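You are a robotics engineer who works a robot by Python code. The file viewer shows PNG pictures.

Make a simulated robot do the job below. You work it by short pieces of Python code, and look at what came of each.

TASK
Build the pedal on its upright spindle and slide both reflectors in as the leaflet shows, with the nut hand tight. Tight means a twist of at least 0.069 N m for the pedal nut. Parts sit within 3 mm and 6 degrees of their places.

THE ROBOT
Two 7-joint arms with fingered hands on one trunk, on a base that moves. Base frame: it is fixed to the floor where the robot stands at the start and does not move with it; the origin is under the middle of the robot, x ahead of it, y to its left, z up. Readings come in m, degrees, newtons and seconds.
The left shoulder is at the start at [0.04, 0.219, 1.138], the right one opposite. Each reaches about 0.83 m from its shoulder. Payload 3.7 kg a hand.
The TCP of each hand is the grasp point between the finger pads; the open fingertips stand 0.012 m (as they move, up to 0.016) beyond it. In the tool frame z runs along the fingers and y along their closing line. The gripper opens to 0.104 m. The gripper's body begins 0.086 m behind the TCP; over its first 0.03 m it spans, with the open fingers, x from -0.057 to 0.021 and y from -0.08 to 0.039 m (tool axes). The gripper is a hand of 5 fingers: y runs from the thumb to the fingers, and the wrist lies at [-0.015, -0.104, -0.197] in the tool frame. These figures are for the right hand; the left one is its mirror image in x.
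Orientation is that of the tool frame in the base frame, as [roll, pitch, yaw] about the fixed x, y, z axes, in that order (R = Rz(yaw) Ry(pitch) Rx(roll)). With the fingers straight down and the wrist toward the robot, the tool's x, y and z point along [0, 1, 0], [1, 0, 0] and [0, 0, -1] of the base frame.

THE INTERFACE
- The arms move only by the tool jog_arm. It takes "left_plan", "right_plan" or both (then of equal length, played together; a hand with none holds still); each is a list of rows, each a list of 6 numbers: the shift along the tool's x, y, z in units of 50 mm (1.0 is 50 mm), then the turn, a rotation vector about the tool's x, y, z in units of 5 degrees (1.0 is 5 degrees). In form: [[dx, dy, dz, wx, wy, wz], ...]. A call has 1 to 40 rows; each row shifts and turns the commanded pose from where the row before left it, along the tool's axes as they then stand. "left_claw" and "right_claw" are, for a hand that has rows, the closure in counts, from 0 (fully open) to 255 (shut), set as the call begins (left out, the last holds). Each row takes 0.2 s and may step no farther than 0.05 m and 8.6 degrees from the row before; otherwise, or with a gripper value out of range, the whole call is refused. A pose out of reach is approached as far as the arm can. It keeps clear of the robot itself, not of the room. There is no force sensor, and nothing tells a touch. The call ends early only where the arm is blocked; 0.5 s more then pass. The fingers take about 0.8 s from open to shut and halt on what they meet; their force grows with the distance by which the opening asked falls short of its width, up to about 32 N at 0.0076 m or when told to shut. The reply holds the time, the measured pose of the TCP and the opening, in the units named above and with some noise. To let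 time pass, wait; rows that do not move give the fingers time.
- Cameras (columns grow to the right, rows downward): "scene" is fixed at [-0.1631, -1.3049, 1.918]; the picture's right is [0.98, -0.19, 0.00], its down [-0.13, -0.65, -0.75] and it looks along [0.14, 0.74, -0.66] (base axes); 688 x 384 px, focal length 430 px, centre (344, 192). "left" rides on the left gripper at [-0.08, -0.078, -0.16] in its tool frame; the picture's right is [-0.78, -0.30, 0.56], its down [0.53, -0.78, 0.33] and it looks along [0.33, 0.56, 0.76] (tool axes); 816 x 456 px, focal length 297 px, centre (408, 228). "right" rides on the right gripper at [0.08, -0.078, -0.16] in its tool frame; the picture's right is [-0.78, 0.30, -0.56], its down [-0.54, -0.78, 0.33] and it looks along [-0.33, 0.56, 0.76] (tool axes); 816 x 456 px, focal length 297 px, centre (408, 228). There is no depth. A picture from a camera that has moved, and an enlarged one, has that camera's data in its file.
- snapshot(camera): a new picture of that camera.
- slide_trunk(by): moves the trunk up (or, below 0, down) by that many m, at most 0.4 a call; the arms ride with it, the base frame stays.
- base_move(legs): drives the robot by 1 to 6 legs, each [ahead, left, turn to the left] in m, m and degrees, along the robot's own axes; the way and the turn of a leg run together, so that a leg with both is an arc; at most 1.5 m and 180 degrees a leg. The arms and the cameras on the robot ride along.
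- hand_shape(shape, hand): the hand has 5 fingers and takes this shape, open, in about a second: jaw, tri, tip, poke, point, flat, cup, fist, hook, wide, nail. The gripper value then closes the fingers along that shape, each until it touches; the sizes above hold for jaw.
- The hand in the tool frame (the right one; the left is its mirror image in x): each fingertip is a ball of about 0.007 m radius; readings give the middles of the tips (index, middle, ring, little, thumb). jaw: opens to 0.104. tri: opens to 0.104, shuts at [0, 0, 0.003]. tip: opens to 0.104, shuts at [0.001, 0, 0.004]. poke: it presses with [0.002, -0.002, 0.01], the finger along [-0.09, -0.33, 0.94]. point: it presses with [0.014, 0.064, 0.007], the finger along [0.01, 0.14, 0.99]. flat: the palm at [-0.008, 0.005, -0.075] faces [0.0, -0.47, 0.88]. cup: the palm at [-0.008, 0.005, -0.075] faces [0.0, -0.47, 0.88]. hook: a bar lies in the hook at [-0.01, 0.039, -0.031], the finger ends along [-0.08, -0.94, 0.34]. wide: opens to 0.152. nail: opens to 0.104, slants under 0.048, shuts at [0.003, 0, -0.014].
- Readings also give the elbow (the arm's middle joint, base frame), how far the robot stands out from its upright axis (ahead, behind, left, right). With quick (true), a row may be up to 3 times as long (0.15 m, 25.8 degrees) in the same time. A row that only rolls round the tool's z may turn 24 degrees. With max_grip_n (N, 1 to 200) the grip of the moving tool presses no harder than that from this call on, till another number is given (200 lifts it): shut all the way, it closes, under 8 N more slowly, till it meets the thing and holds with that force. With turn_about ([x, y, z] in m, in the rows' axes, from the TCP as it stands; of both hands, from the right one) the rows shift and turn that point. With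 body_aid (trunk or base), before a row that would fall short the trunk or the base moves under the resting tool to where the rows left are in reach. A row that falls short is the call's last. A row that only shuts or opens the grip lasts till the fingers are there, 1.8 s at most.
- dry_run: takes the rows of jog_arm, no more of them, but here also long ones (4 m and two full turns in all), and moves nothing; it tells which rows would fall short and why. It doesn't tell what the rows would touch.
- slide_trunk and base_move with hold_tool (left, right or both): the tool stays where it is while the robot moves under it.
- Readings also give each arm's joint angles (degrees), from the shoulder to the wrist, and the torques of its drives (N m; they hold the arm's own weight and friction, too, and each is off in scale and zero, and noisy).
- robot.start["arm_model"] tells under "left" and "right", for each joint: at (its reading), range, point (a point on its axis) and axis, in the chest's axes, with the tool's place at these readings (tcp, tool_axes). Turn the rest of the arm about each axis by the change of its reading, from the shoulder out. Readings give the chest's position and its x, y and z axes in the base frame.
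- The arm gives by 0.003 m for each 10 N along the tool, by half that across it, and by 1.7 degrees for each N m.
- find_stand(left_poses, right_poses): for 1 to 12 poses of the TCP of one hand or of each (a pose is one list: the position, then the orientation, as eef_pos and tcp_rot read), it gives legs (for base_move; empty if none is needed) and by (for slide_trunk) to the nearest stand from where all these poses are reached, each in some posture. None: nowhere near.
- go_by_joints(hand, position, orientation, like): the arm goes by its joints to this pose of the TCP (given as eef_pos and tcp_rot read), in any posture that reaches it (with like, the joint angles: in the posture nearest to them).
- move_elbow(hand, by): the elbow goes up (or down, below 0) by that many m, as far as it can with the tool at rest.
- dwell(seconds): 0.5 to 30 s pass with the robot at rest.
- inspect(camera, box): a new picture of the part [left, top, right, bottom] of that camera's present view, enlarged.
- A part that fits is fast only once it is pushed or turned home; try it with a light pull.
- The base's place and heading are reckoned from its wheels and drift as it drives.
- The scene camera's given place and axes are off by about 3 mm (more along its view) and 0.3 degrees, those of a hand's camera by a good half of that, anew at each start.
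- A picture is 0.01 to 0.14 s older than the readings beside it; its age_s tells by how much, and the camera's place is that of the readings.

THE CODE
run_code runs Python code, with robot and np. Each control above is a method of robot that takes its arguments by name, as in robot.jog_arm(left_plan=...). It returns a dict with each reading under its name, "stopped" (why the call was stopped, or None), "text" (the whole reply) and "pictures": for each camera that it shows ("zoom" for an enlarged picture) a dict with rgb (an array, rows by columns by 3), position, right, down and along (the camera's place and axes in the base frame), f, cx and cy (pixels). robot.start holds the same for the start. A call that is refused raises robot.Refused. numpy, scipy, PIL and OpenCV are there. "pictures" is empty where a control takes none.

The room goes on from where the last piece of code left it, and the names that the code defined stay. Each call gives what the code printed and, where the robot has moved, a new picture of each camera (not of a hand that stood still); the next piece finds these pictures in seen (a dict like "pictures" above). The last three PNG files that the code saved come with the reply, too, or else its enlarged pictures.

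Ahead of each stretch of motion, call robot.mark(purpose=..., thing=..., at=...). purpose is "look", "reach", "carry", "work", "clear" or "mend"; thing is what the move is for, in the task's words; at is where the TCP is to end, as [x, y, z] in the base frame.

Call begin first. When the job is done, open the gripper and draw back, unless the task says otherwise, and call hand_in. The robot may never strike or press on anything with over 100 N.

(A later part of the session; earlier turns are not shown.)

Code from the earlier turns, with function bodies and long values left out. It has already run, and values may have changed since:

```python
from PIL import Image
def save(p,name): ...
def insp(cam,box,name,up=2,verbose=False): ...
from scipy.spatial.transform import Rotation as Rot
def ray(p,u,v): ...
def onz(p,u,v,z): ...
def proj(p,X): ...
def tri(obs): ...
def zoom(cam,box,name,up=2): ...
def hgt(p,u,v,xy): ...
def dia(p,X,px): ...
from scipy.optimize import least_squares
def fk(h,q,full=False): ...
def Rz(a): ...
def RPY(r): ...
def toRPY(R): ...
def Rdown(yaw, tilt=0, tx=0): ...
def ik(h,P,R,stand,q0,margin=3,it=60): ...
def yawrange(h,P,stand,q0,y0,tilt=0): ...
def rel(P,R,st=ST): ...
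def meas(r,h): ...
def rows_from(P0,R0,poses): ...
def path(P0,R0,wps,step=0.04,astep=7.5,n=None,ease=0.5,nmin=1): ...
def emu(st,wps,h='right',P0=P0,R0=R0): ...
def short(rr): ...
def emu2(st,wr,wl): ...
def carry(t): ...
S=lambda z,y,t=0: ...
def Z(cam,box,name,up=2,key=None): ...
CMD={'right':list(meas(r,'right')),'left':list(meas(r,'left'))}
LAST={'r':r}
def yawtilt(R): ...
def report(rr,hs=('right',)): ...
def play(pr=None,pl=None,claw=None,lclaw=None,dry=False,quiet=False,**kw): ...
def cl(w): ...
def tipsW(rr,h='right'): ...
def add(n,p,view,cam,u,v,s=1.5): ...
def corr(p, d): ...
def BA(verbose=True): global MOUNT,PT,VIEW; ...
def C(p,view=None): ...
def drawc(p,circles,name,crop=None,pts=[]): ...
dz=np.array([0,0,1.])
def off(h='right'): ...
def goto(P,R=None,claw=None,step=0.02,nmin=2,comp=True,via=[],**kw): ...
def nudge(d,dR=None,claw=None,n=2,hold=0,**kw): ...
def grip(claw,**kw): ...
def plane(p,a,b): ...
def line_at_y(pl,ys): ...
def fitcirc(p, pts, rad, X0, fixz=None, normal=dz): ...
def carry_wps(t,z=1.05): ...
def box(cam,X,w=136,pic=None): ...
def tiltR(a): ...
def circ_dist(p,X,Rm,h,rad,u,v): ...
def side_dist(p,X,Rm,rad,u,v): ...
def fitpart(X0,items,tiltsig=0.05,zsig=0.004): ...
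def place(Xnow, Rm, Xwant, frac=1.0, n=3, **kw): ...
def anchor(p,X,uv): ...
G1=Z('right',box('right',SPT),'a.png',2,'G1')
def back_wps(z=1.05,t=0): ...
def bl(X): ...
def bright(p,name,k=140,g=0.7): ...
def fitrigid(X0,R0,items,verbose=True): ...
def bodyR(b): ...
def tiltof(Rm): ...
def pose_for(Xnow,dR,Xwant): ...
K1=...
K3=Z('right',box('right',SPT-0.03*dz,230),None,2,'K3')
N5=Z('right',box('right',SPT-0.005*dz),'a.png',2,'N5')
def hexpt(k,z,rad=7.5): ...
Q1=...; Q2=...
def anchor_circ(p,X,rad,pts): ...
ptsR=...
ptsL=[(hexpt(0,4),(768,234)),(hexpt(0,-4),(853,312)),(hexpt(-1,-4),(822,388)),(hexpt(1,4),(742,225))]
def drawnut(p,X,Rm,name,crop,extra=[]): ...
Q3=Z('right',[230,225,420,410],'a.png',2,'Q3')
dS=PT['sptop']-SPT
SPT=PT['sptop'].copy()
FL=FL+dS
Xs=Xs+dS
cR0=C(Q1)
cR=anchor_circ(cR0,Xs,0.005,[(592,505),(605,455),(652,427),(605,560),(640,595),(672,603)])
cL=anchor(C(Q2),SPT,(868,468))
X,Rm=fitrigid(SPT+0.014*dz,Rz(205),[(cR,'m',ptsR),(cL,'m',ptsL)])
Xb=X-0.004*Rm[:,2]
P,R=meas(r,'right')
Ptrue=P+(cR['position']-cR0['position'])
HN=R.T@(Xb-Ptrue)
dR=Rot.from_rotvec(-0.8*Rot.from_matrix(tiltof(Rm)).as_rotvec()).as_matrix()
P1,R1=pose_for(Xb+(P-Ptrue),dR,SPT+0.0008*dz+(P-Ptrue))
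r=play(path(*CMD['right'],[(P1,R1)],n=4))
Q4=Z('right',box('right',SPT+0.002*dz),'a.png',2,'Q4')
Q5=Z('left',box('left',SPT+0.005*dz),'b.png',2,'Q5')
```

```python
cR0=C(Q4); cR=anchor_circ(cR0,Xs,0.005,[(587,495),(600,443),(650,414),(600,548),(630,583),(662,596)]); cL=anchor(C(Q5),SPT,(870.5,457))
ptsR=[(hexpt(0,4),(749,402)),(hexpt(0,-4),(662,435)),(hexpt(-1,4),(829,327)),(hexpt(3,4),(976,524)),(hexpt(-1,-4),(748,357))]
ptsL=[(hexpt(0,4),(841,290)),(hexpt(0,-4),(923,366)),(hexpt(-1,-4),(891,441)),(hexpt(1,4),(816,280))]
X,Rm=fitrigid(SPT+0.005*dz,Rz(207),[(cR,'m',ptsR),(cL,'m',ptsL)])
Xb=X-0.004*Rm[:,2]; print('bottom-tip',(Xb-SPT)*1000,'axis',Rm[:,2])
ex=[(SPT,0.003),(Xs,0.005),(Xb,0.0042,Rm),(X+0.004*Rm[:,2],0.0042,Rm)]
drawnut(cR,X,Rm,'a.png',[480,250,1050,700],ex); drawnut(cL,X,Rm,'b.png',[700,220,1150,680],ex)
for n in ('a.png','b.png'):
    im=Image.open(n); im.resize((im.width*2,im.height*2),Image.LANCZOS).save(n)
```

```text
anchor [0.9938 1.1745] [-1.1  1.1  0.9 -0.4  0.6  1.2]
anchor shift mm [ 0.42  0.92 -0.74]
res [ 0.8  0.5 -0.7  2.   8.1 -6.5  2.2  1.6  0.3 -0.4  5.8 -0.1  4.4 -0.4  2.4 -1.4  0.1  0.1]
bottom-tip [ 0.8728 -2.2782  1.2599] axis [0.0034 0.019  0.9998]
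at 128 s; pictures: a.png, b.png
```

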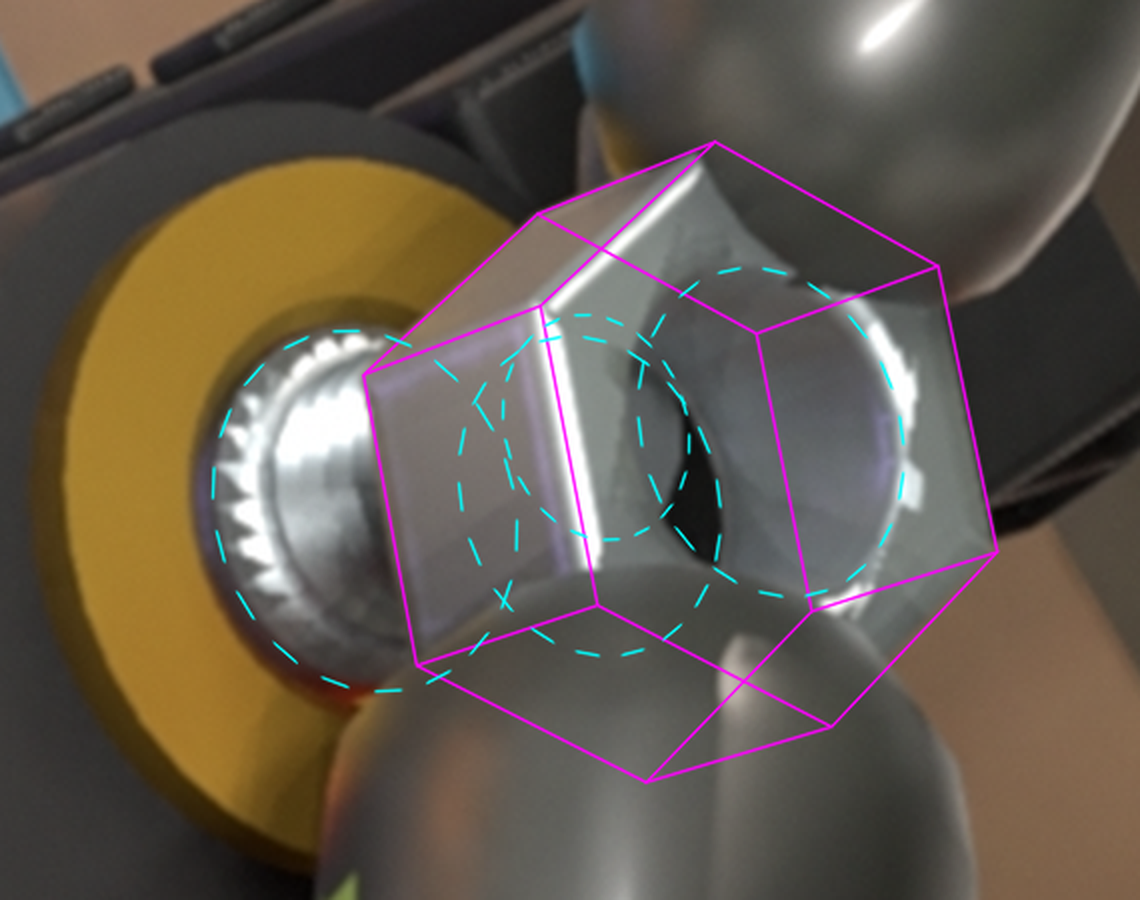

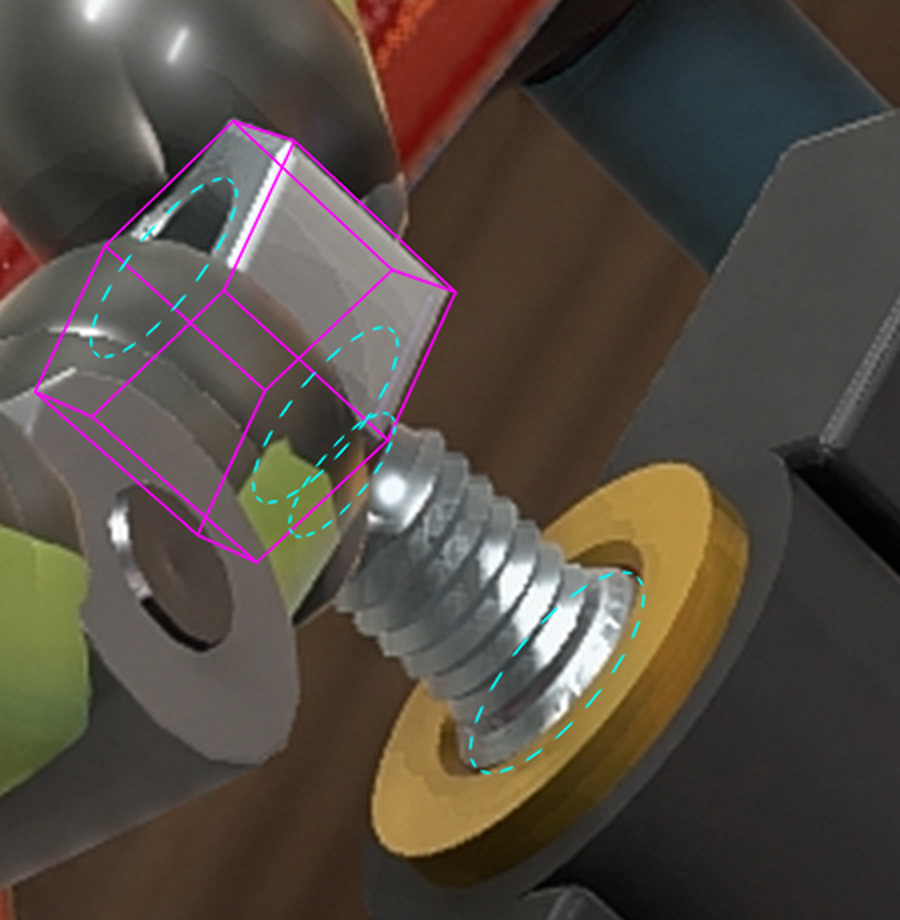

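```python
Pm0=meas(r,'right')[0]
r=nudge([-0.0009,0.0023,-0.0006],n=2)
print('moved',(meas(r,'right')[0]-Pm0)*1000)
def samebox(p):  # box of an earlier zoom
    k=p['f']/ (430.5 if p['cam']=='scene' else 297.0); W,H=(688,384) if p['cam']=='scene' else (816,456)
    u0=W/2-p['cx']/k; v0=H/2-p['cy']/k; return [u0,v0,u0+p['rgb'].shape[1]/k,v0+p['rgb'].shape[0]/k]
BR=samebox(Q4); BL=samebox(Q5); print(BR,BL)
Q6=Z('right',BR,'a.png',2,'Q6')
Q7=Z('left',BL,'b.png',2,'Q7')
```

```text
right t 128.8 stop None P [0.6433 0.3408 0.9522] err mm [-1.8 -0.3  0.3] ytt [115.04  -1.5   -1.5 ] rot err [0.03 0.01 0.02] w 0.0082
   q [86.7, -0.1, -80.4, 51.2, 108.1, -67.0, -48.5] tq [17.72, -0.38, 5.39, 1.34, 0.44, 0.62, -0.01] chest [0.1823, 0.0353, 1.1383]
   tips idx [0.0039, 0.0079, -0.0136] mid [-0.0083, -0.0032, -0.0563] th [0.0028, -0.0162, -0.0148]
moved [-1.7  2.4  0.8]
[336.0, 244.0, 472.0, 320.0] [257.0, 66.0, 393.0, 142.0]
at 129 s; pictures: scene, a.png, b.png
```

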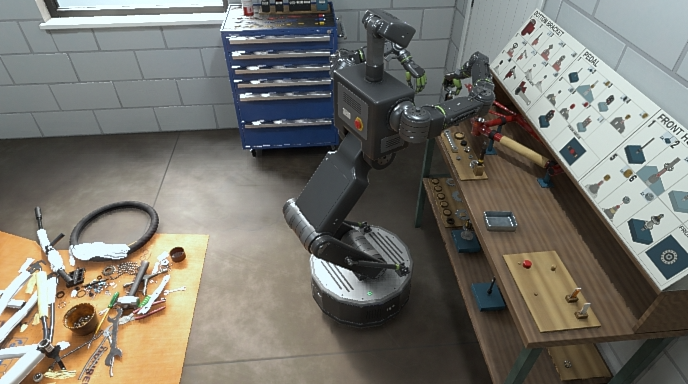

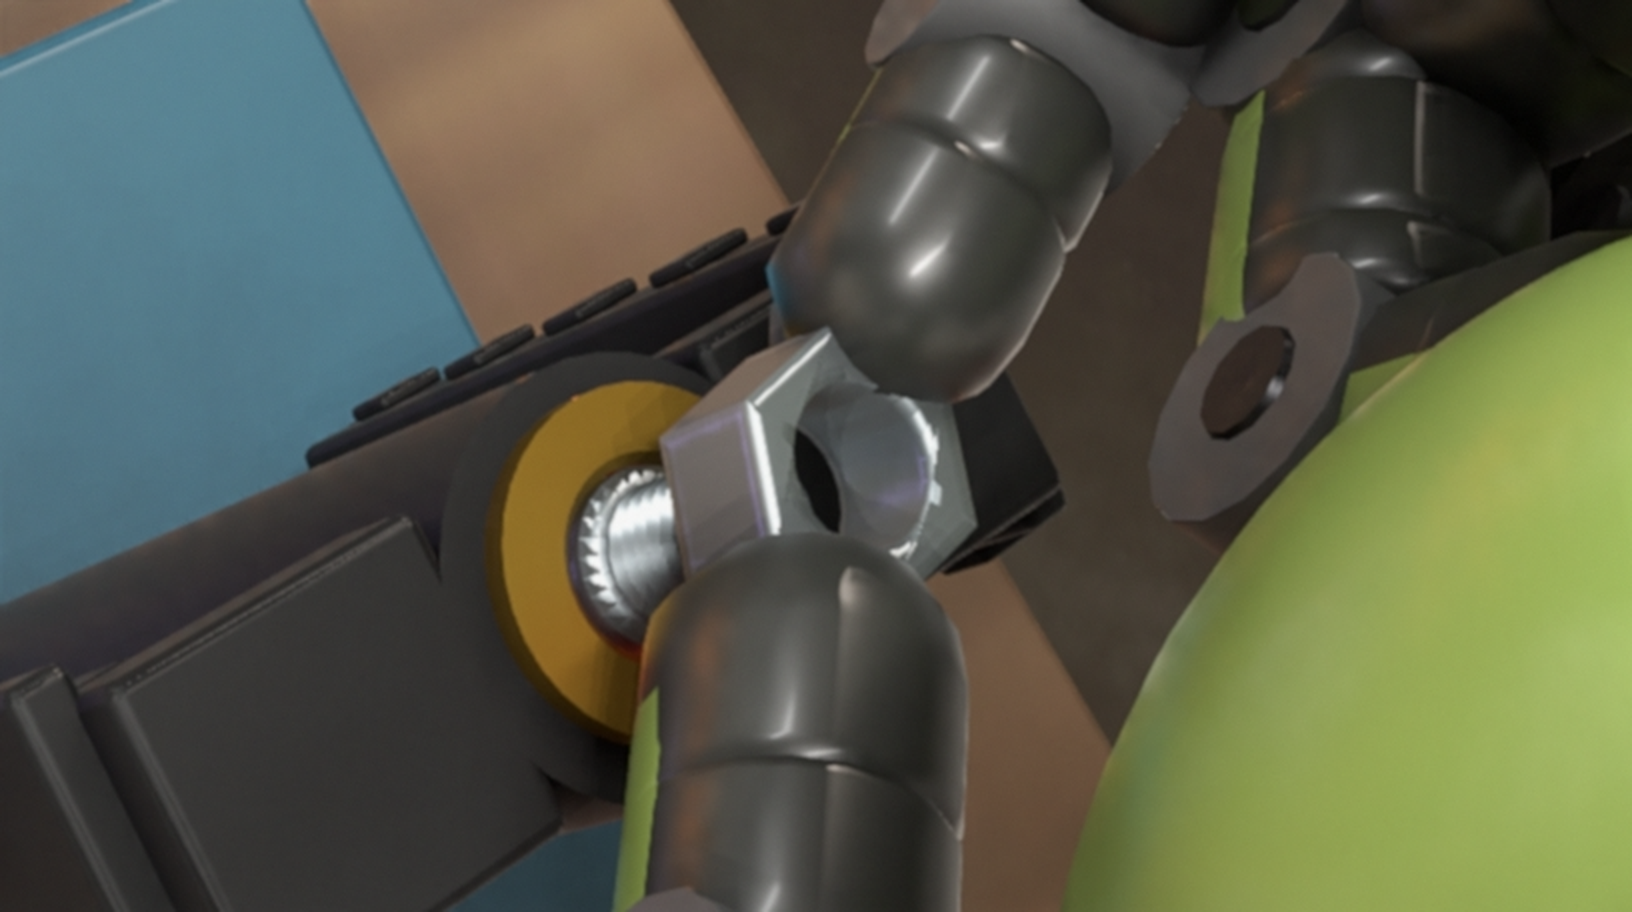

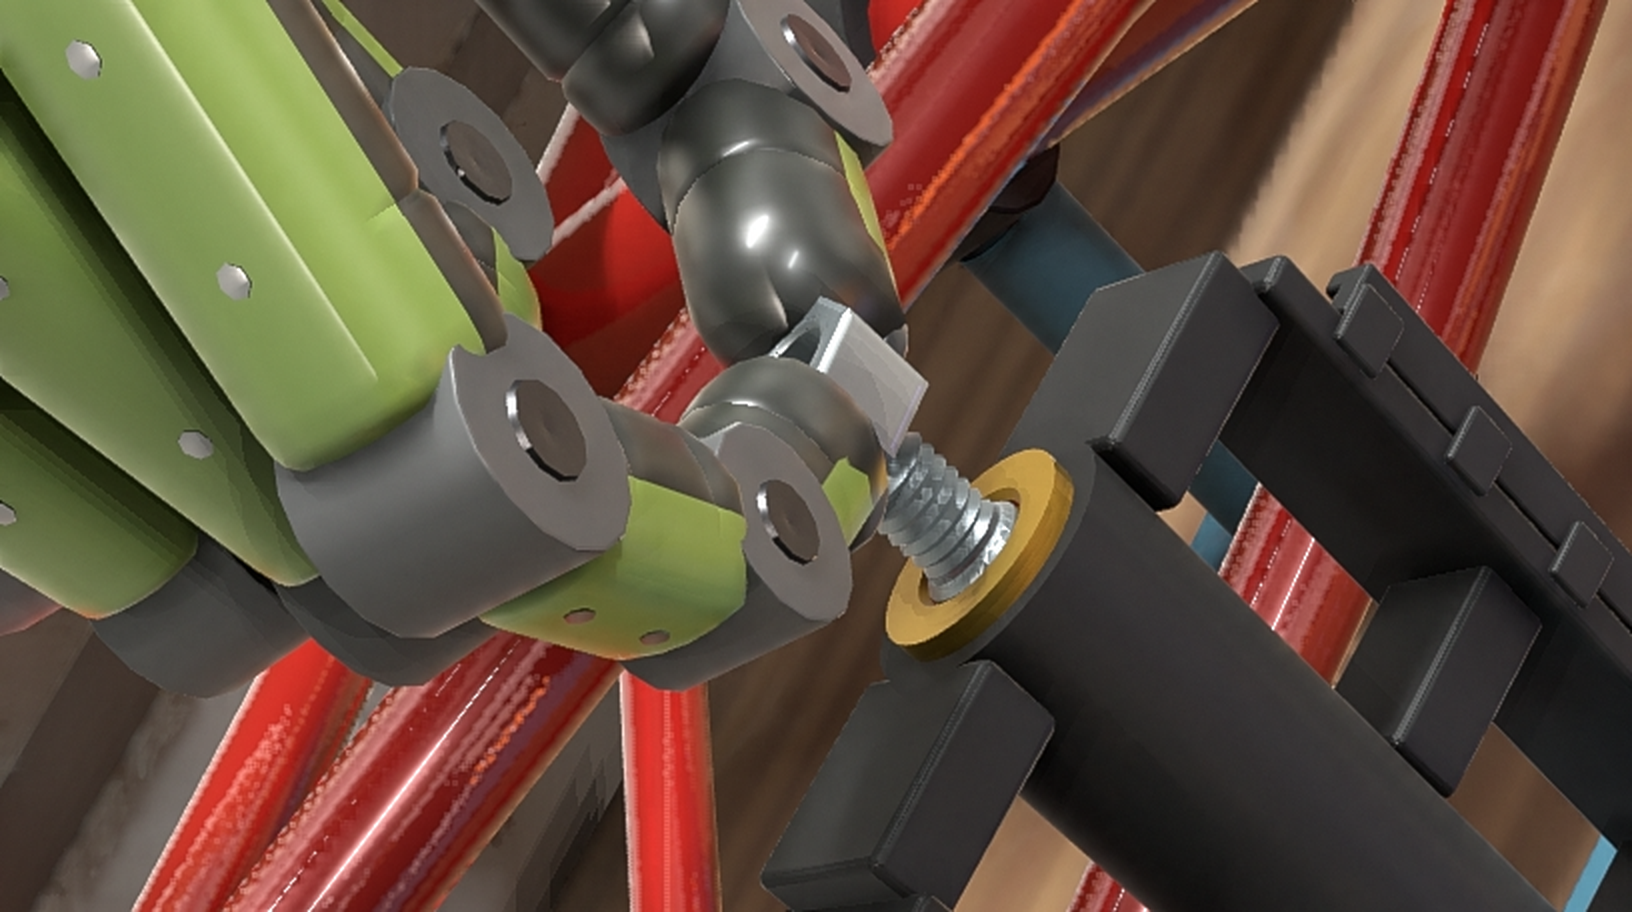

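```python
cR0=C(Q6); cR=anchor_circ(cR0,Xs,0.005,[(587-10,495+52),(600-10,443+52),(650-10,414+52),(600-10,548+52),(630-10,583+52)]); cL=anchor(C(Q7),SPT,(869.5,454.5))
ptsL=[(hexpt(0,4),(848,307)),(hexpt(0,-4),(929,384)),(hexpt(-1,-4),(895,457)),(hexpt(1,4),(822,296))]
X,Rm=fitrigid(SPT+0.005*dz,Rz(207),[(cR,'m',ptsR),(cL,'m',ptsL)])
Xb=X-0.004*Rm[:,2]; print('bottom-tip',(Xb-SPT)*1000,'axis',Rm[:,2])
```

```text
anchor [0.3142 0.8116] [-0.7  1.1 -0.6 -0.4  0.3]
anchor shift mm [ 0.4   0.95 -0.86]
res [-0.9  0.7 -1.5  1.6  7.  -6.3  1.   1.7  0.  -0.8  2.3 -0.4  1.8 -0.6  0.5  0.4 -2.1  0.4]
bottom-tip [-0.8386  0.245   1.0186] axis [0.0024 0.0078 1.    ]
at 129 s; pictures: none, as the robot has not moved
```

```python
P,R=CMD['right']; d=np.array([0.0007,-0.0002,0])
r=play([(P+d-dz*z,R) for z in (0.0007,0.002,0.0032,0.004)])
Q8=Z('right',BR,'a.png',2,'Q8')
Q9=Z('left',BL,'b.png',2,'Q9')
```

```text
right t 129.9 stop None P [0.6454 0.3411 0.9478] err mm [-0.4  0.2 -0.1] ytt [115.04  -1.5   -1.5 ] rot err [0.03 0.01 0.02] w 0.0084
   q [86.3, -0.1, -80.3, 50.8, 108.0, -66.9, -49.1] tq [17.47, -0.47, 5.46, 0.78, 0.38, 0.59, -0.07] chest [0.1823, 0.0352, 1.1383]
   tips idx [0.0039, 0.0079, -0.0136] mid [-0.0083, -0.0032, -0.0563] th [0.0028, -0.0162, -0.0148]
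at 130 s; pictures: scene, right, a.png, b.png
```

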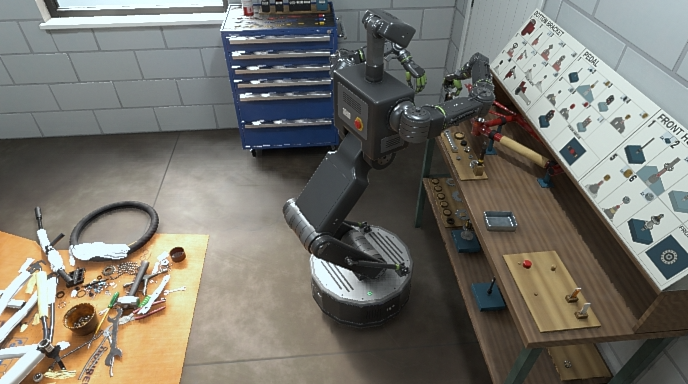

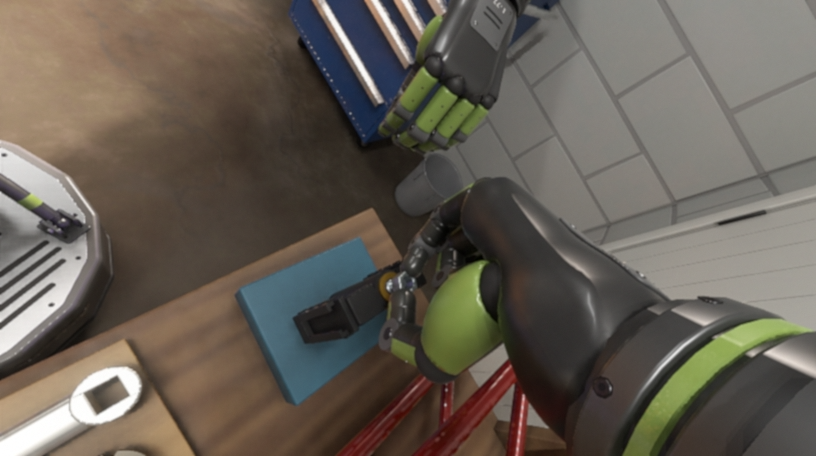

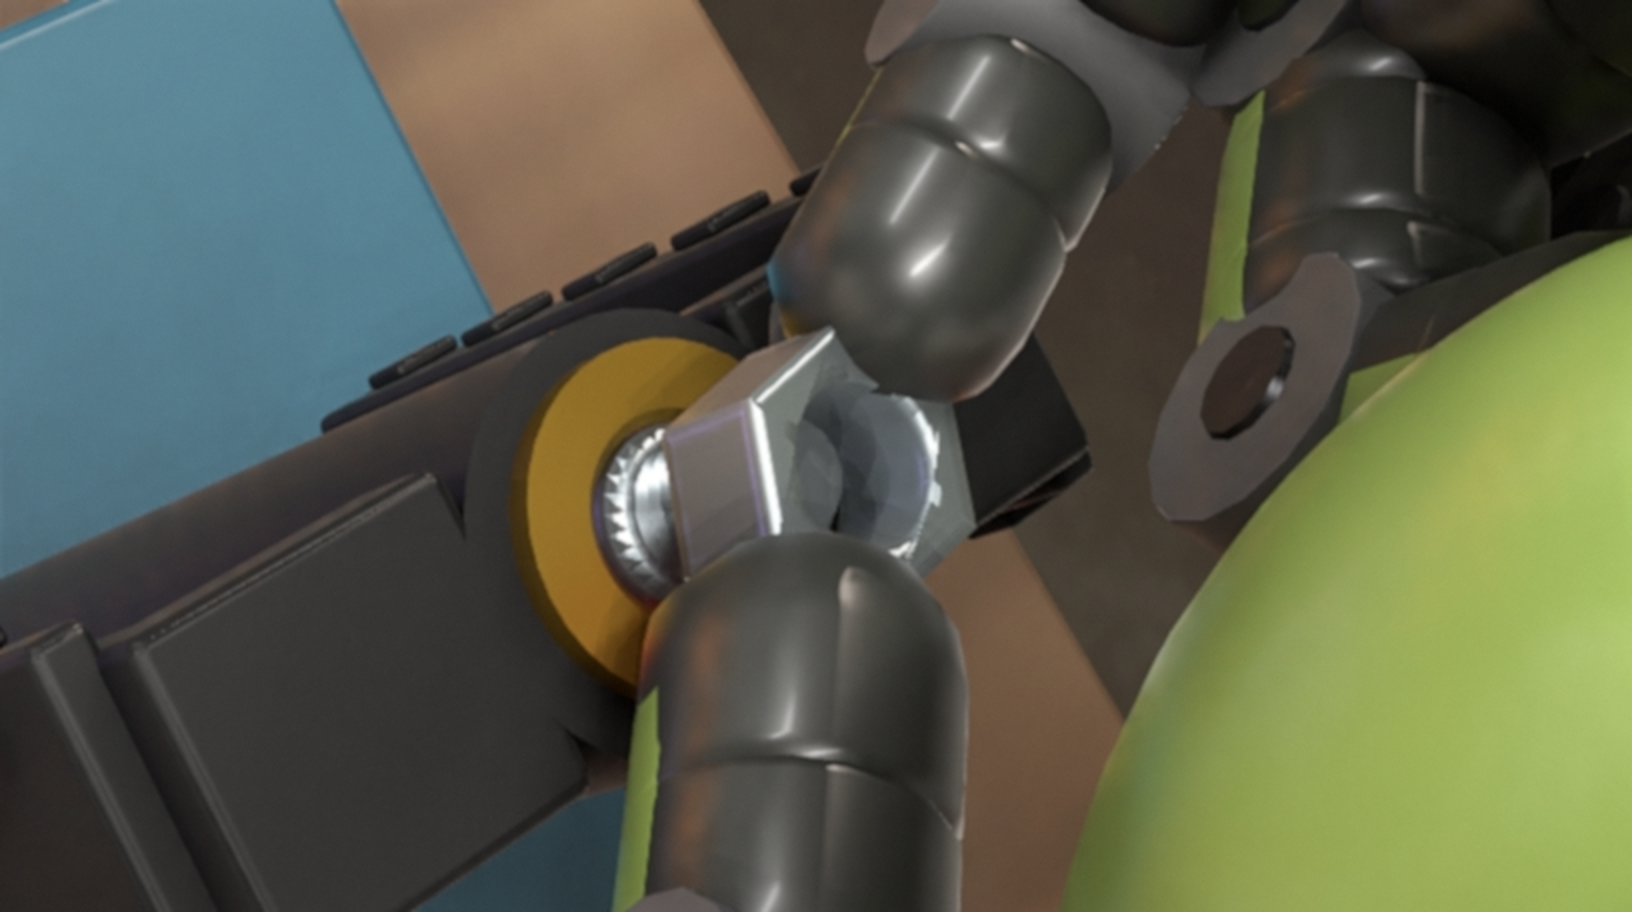

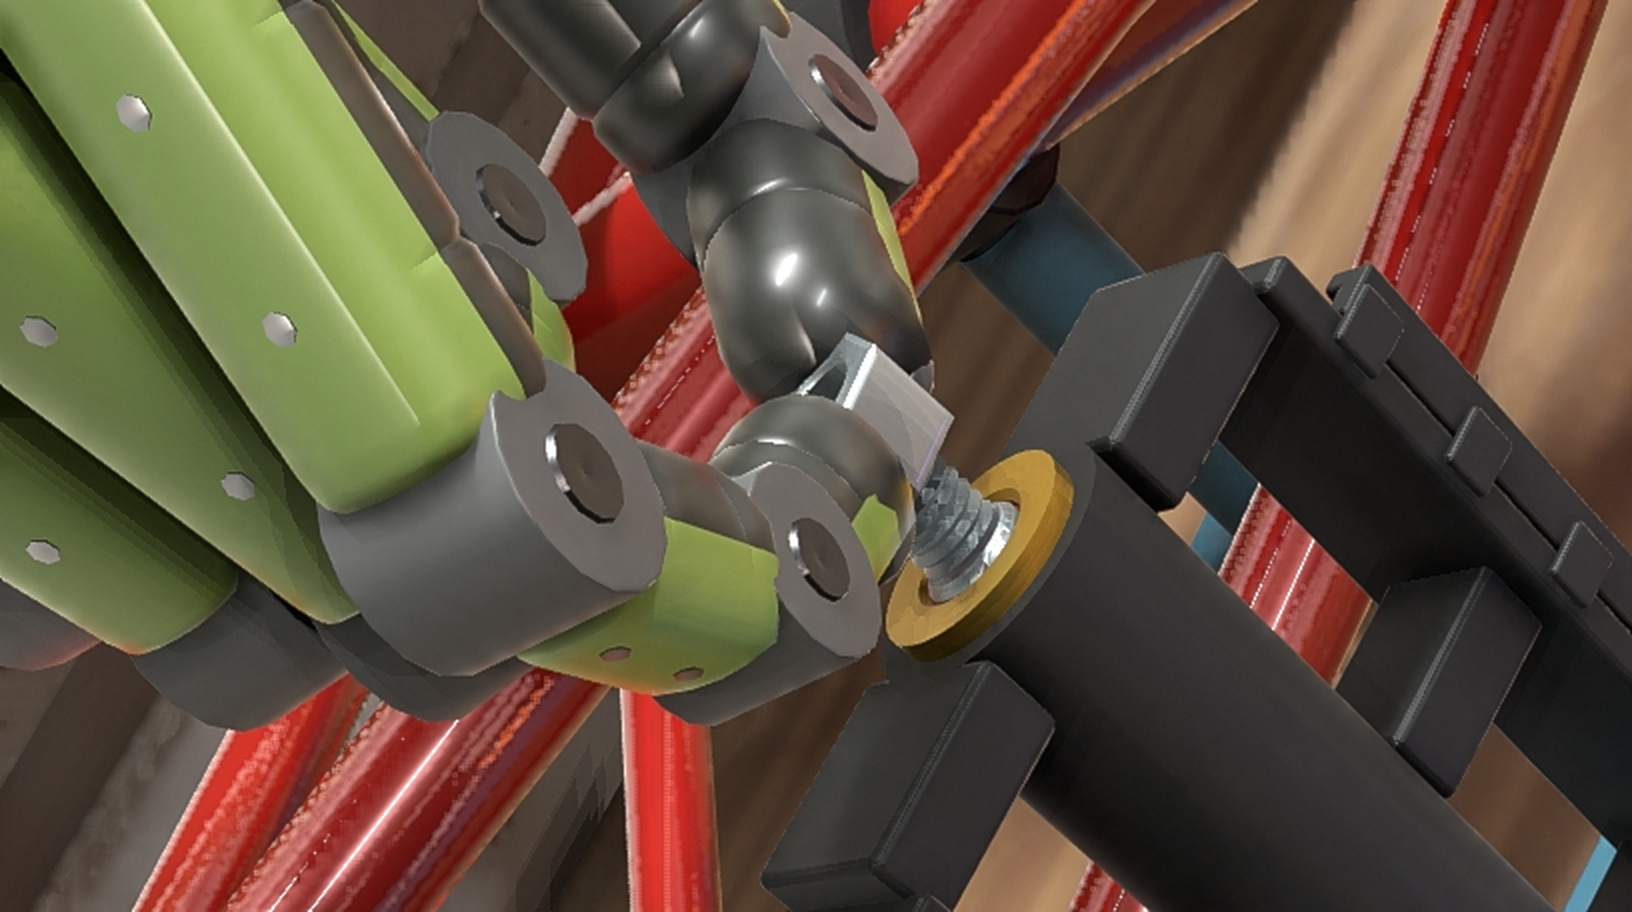

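```python
HN=np.array([0.0032,-0.0028,-0.0059])
def spin(deg,down,n,H=None,shift=(0,0,0)):
    P,R=CMD['right']; H=HN if H is None else H; piv=P+R@H; out=[]
    for k in range(1,n+1):
        s=k/n; Rk=Rz(deg*s)@R; out.append((piv-dz*down*s+np.array(shift)*s-Rk@H,Rk))
    return out
robot.mark(purpose='work',thing='pedal nut',at=[0.643,0.336,0.946])
r=play(spin(-60,0.0013,8))
Q10=Z('right',BR,'a.png',2,'Q10')
Q11=Z('left',BL,'b.png',2,'Q11')
```

```text
right t 131.9 stop None P [0.6493 0.3378 0.9483] err mm [0.9 0.5 1.7] ytt [54.94 -1.5  -1.5 ] rot err [ 0.02 -0.02 -0.08] w 0.0087
   q [98.1, 4.8, -100.1, 79.4, 69.8, -55.0, 49.9] tq [15.07, -0.46, 5.52, -0.32, -0.12, 0.4, 0.02] chest [0.1816, 0.0354, 1.1375]
   tips idx [0.0039, 0.0079, -0.0136] mid [-0.0083, -0.0032, -0.0563] th [0.0028, -0.0162, -0.0148]
at 132 s; pictures: scene, right, a.png, b.png
```

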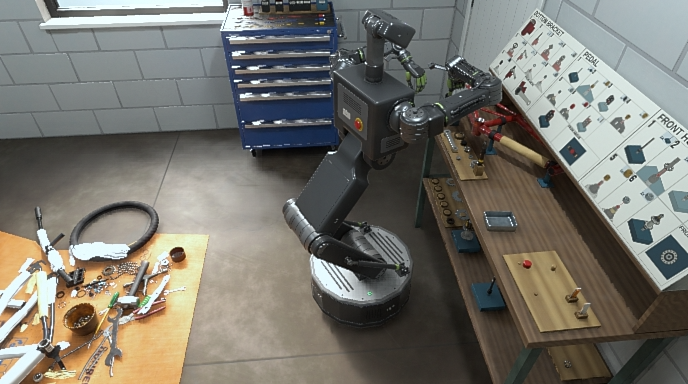

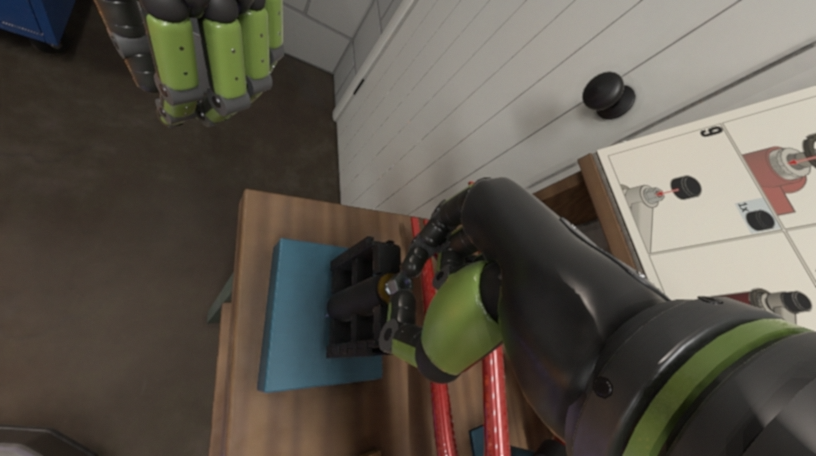

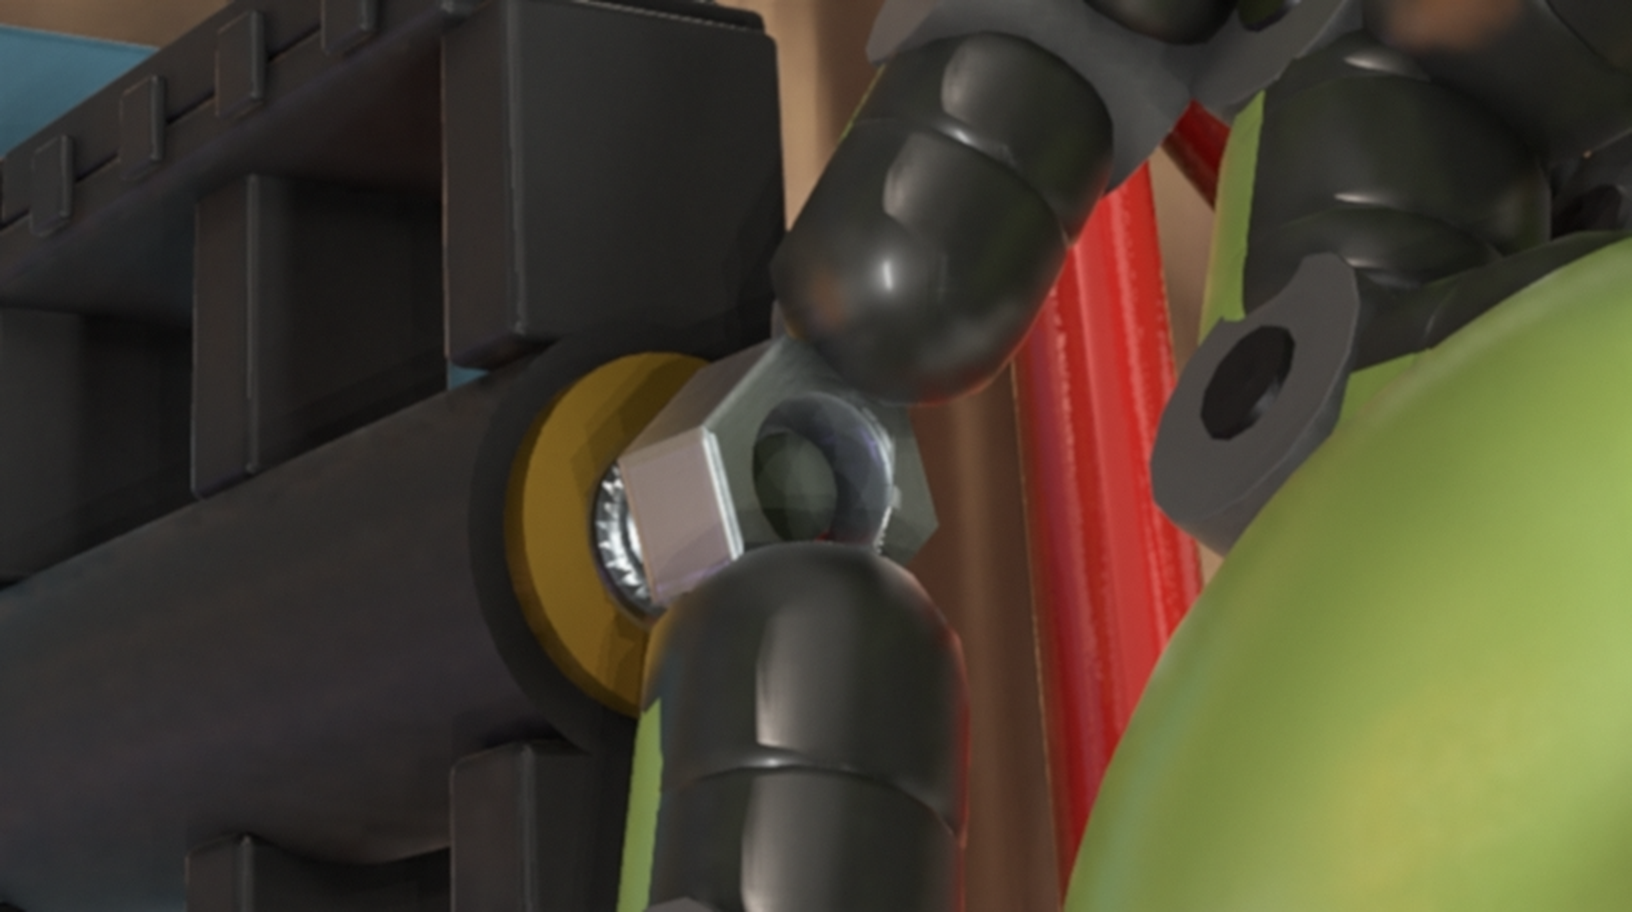

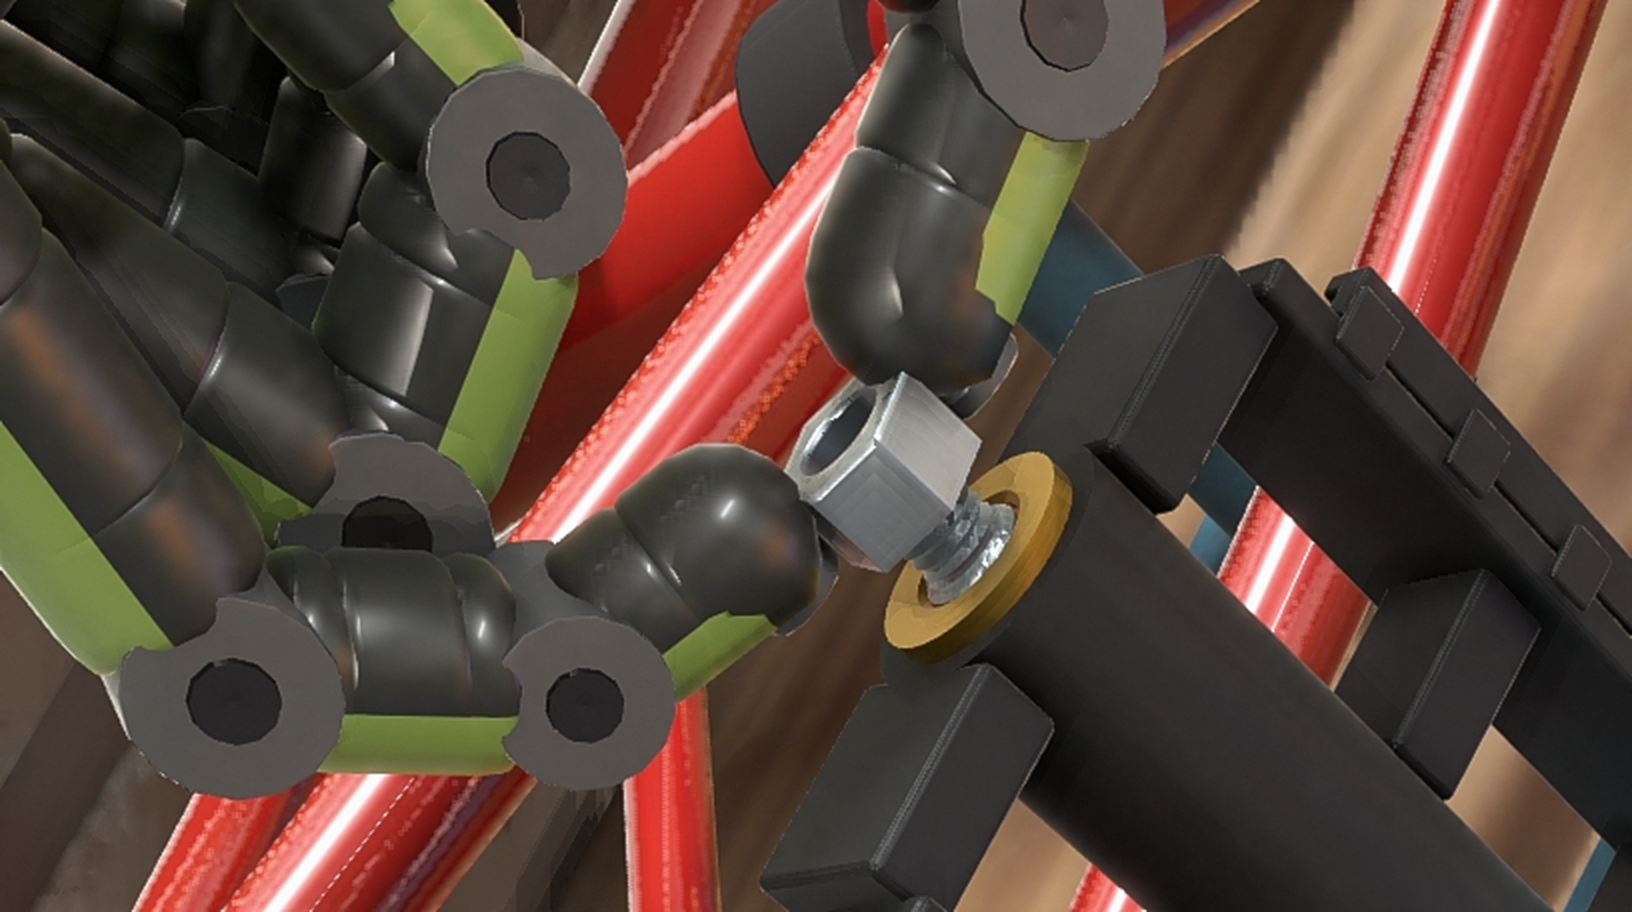

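```python
cL=anchor(C(Q11),SPT,(869,457))
ptsL=[(hexpt(0,4),(901,372)),(hexpt(0,-4),(981,440)),(hexpt(-1,4),(872,447)),(hexpt(-1,-4),(953,513)),(hexpt(-2,4),(806,500)),(hexpt(-2,-4),(886,572))]
def nutax(cL,pts,a0):
    def f(x): return np.concatenate([proj(cL,SPT+dz*(x[0]+0.004)+Rz(x[1])@np.array(m)/1000)-uv for m,uv in pts])
    s=least_squares(f,[-0.004,a0],x_scale=[0.001,5]); print('bottom below tip mm %.2f angle %.1f'%(-s.x[0]*1000,s.x[1]),np.round(s.fun,1)); return s.x
x=nutax(cL,ptsL,207)
r=play(spin(-60,0.001,8))
Q12=Z('right',BR,'a.png',2,'Q12')
Q13=Z('left',BL,'b.png',2,'Q13')
```

```text
anchor shift mm [ 0.43  0.97 -0.8 ]
bottom below tip mm 5.04 angle 210.3 [ 5.3 -4.2  2.9  2.6 -0.5 -6.5 -2.5  1.6 -1.2  2.2 -1.8  2.5]
right t 133.8 stop None P [0.647  0.3323 0.948 ] err mm [ 0.4 -0.9  2.4] ytt [-5.26 -1.4  -1.7 ] rot err [ 0.07 -0.24 -0.28] w 0.008
   q [93.2, -13.3, -92.8, 62.5, 56.5, -96.9, 99.4] tq [14.06, -1.07, 5.06, -0.05, -0.46, 0.62, 0.09] chest [0.1824, 0.0362, 1.1341]
   tips idx [0.0039, 0.0079, -0.0136] mid [-0.0083, -0.0032, -0.0563] th [0.002, -0.0151, -0.0155]
at 134 s; pictures: scene, right, a.png, b.png
```

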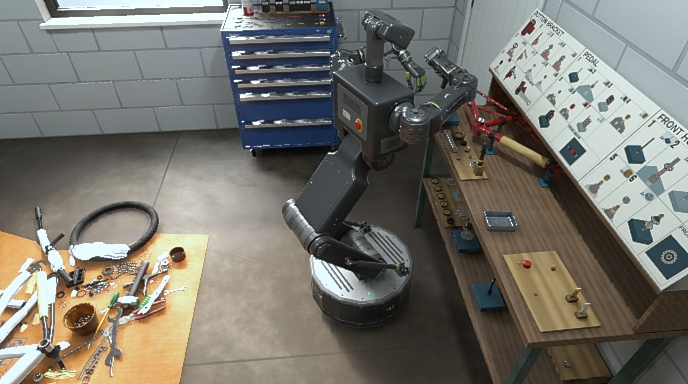

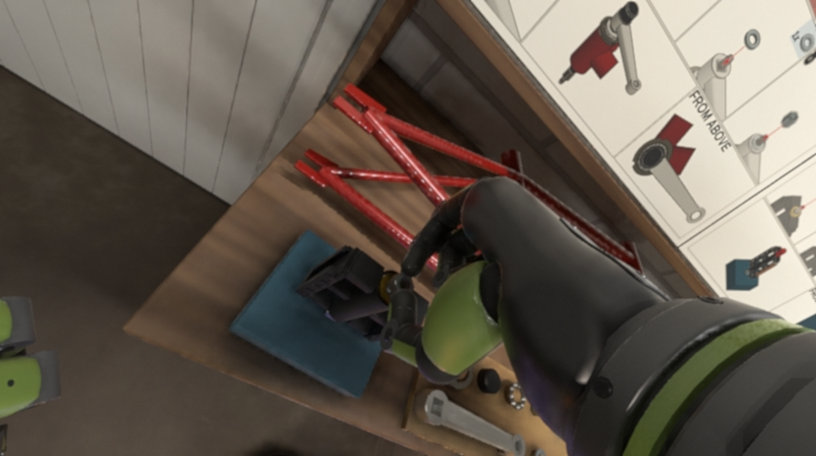

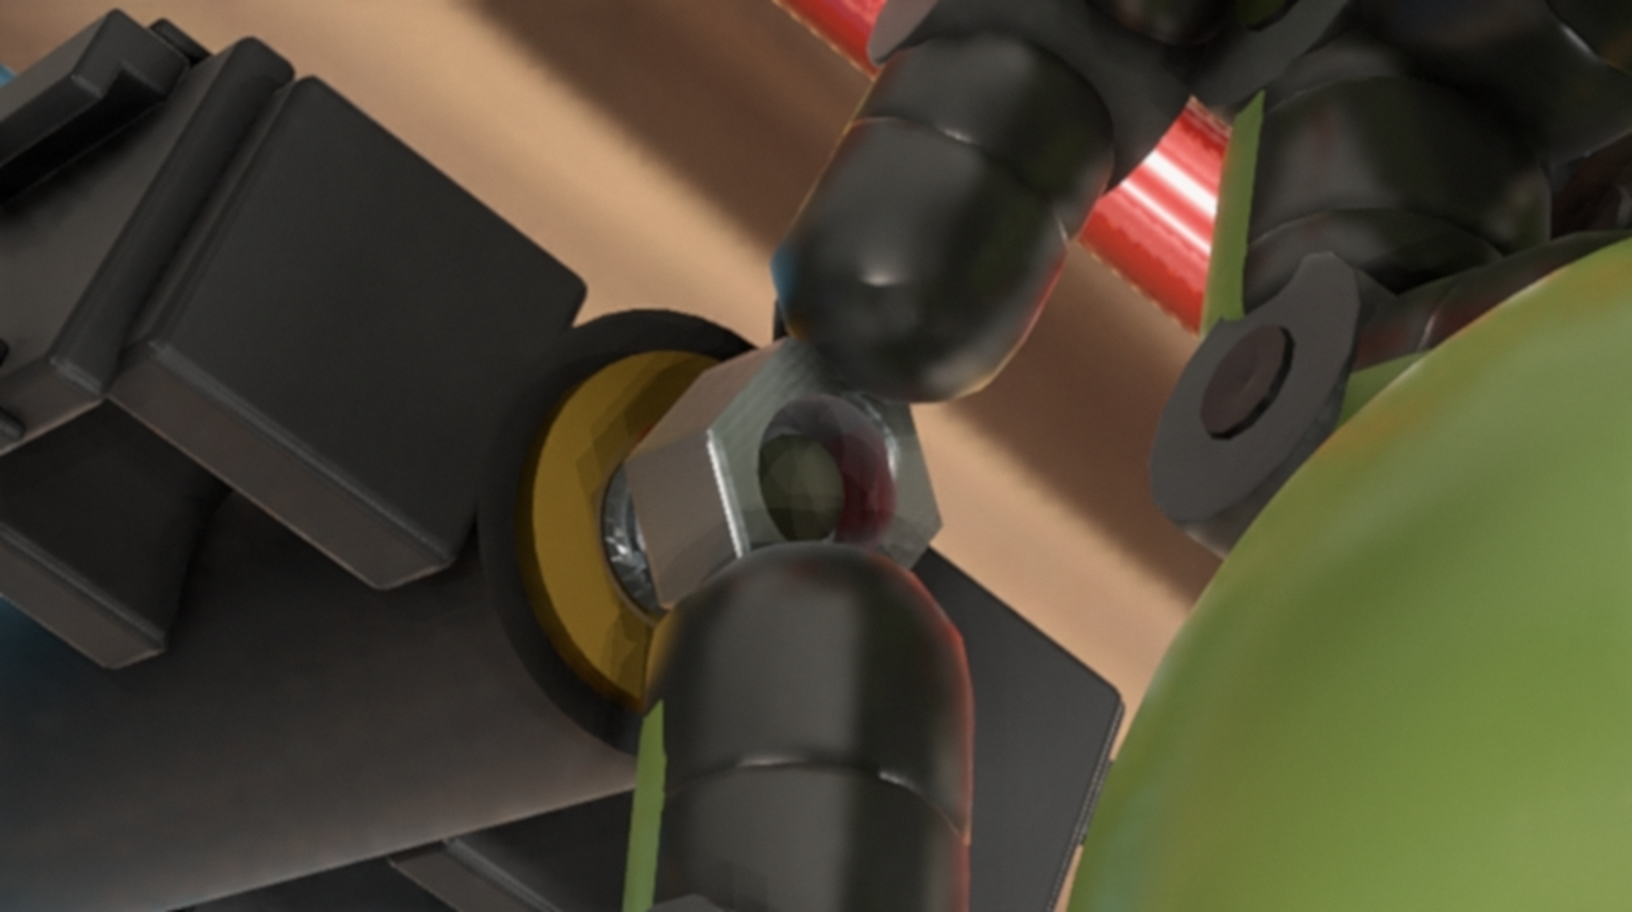

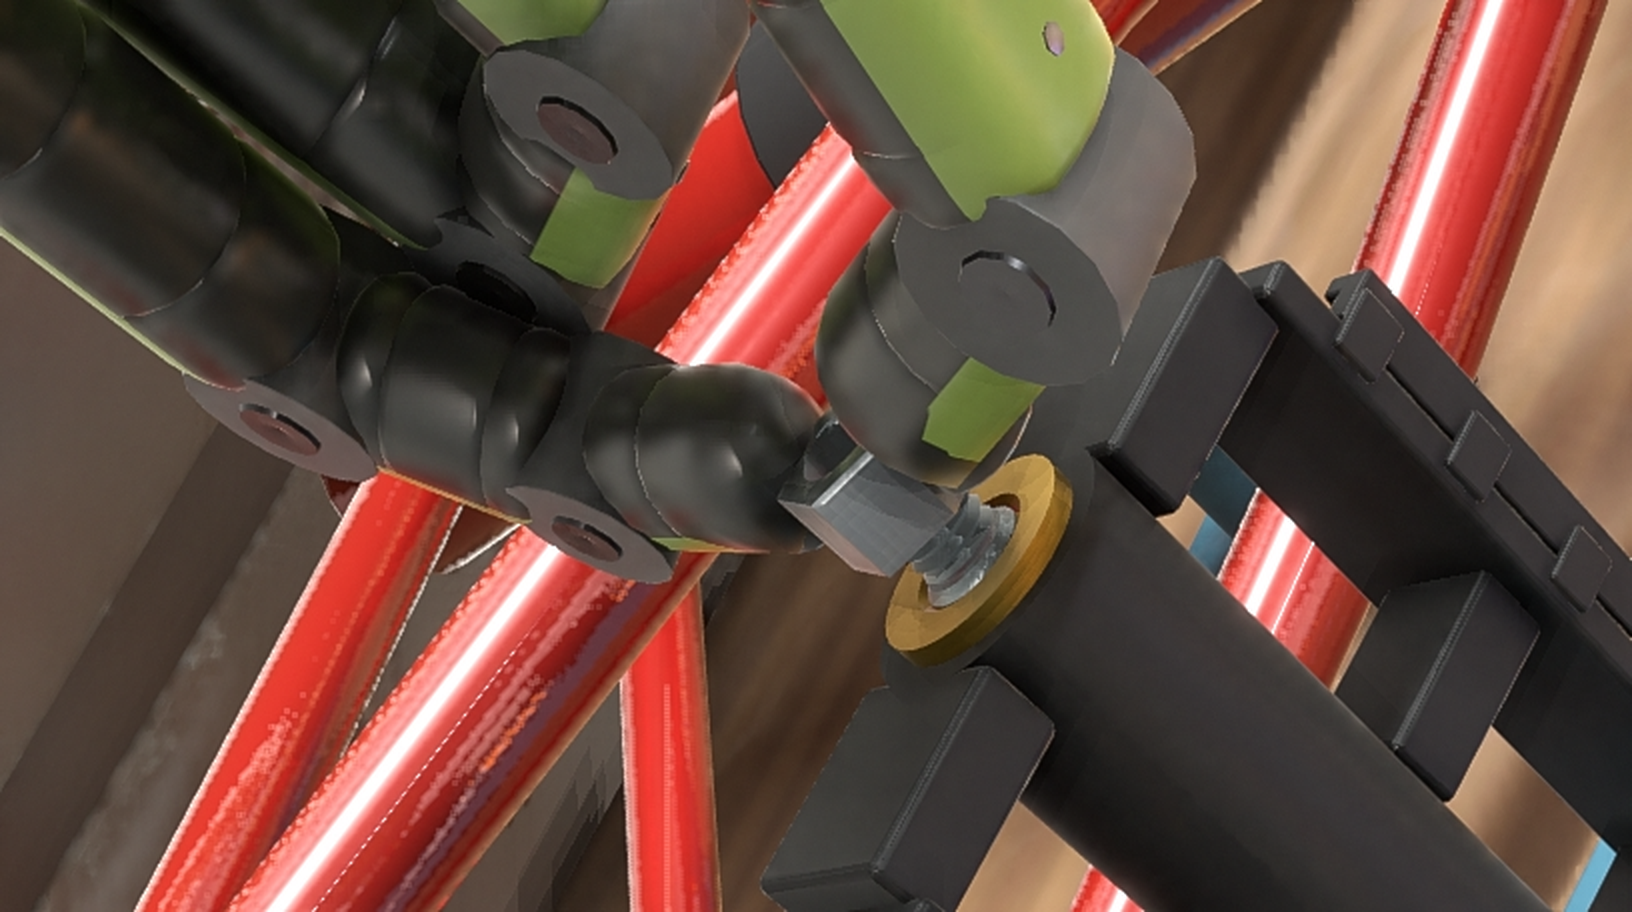

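```python
def roll(deg,n,H,claw=None,lead=1,dzm=0.0,shift=(0,0,0),quiet=False,**kw):
    # deg > 0: anticlockwise seen from above; pivot H in the tool frame
    P,R=CMD['right']; d=R.T@(np.array(shift)+dz*dzm)
    w=np.ones(n); 
    if n>=5: w[0]=w[-1]=0.7
    w=w/w.sum()*deg
    rows=[[float(x) for x in np.r_[d/0.05/max(lead,1),0,0,0]]]*lead+[[0,0,0,0,0,float(-a/5)] for a in w]
    a=dict(right_plan=rows,turn_about=[float(x) for x in H])
    if claw is not None: a['right_claw']=int(round(claw))
    rr=robot.jog_arm(**a,**kw); LAST['r']=rr
    P=P+R@d*(lead>0); Rn=R@Rz(-deg); CMD['right']=[P+R@H-Rn@H,Rn]
    if not quiet or rr['stopped']: report(rr)
    if rr['stopped']: print(rr['text'])
    return rr
HP=np.array([0.003,-0.0015,0.0])
P,R=CMD['right']; Rl=Rdown(-5); piv=P+R@HN
Pn=np.array([piv[0],piv[1],0.9462])-Rl@HP; print('cmd pivot',piv, 'spindle',SPT)
r=play([(P,R),(Pn,Rl)],claw=cl(0.024),quiet=True)
r=roll(120,6,HP,lead=0)
Q14=Z('right',BR,'a.png',2,'Q14')
Q15=Z('left',BL,'b.png',2,'Q15')
```

```text
cmd pivot [0.644  0.3368 0.9513] spindle [0.6431 0.3364 0.9563]
right t 137.2 stop None P [0.6464 0.3384 0.9474] err mm [ 0.4 -1.1  1.2] ytt [114.8   0.4  -0.2] rot err [ 0.01  0.45 -0.2 ] w 0.0242
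   q [87.1, -1.5, -80.8, 47.6, 109.3, -69.3, -49.5] tq [18.32, -0.91, 5.59, 0.97, 0.45, 0.44, 0.01] chest [0.1831, 0.0357, 1.1349]
   tips idx [0.002, 0.0209, -0.0135] mid [-0.0082, -0.0042, -0.0469] th [0.0024, -0.0205, -0.0145]
at 137 s; pictures: scene, right, a.png, b.png
```

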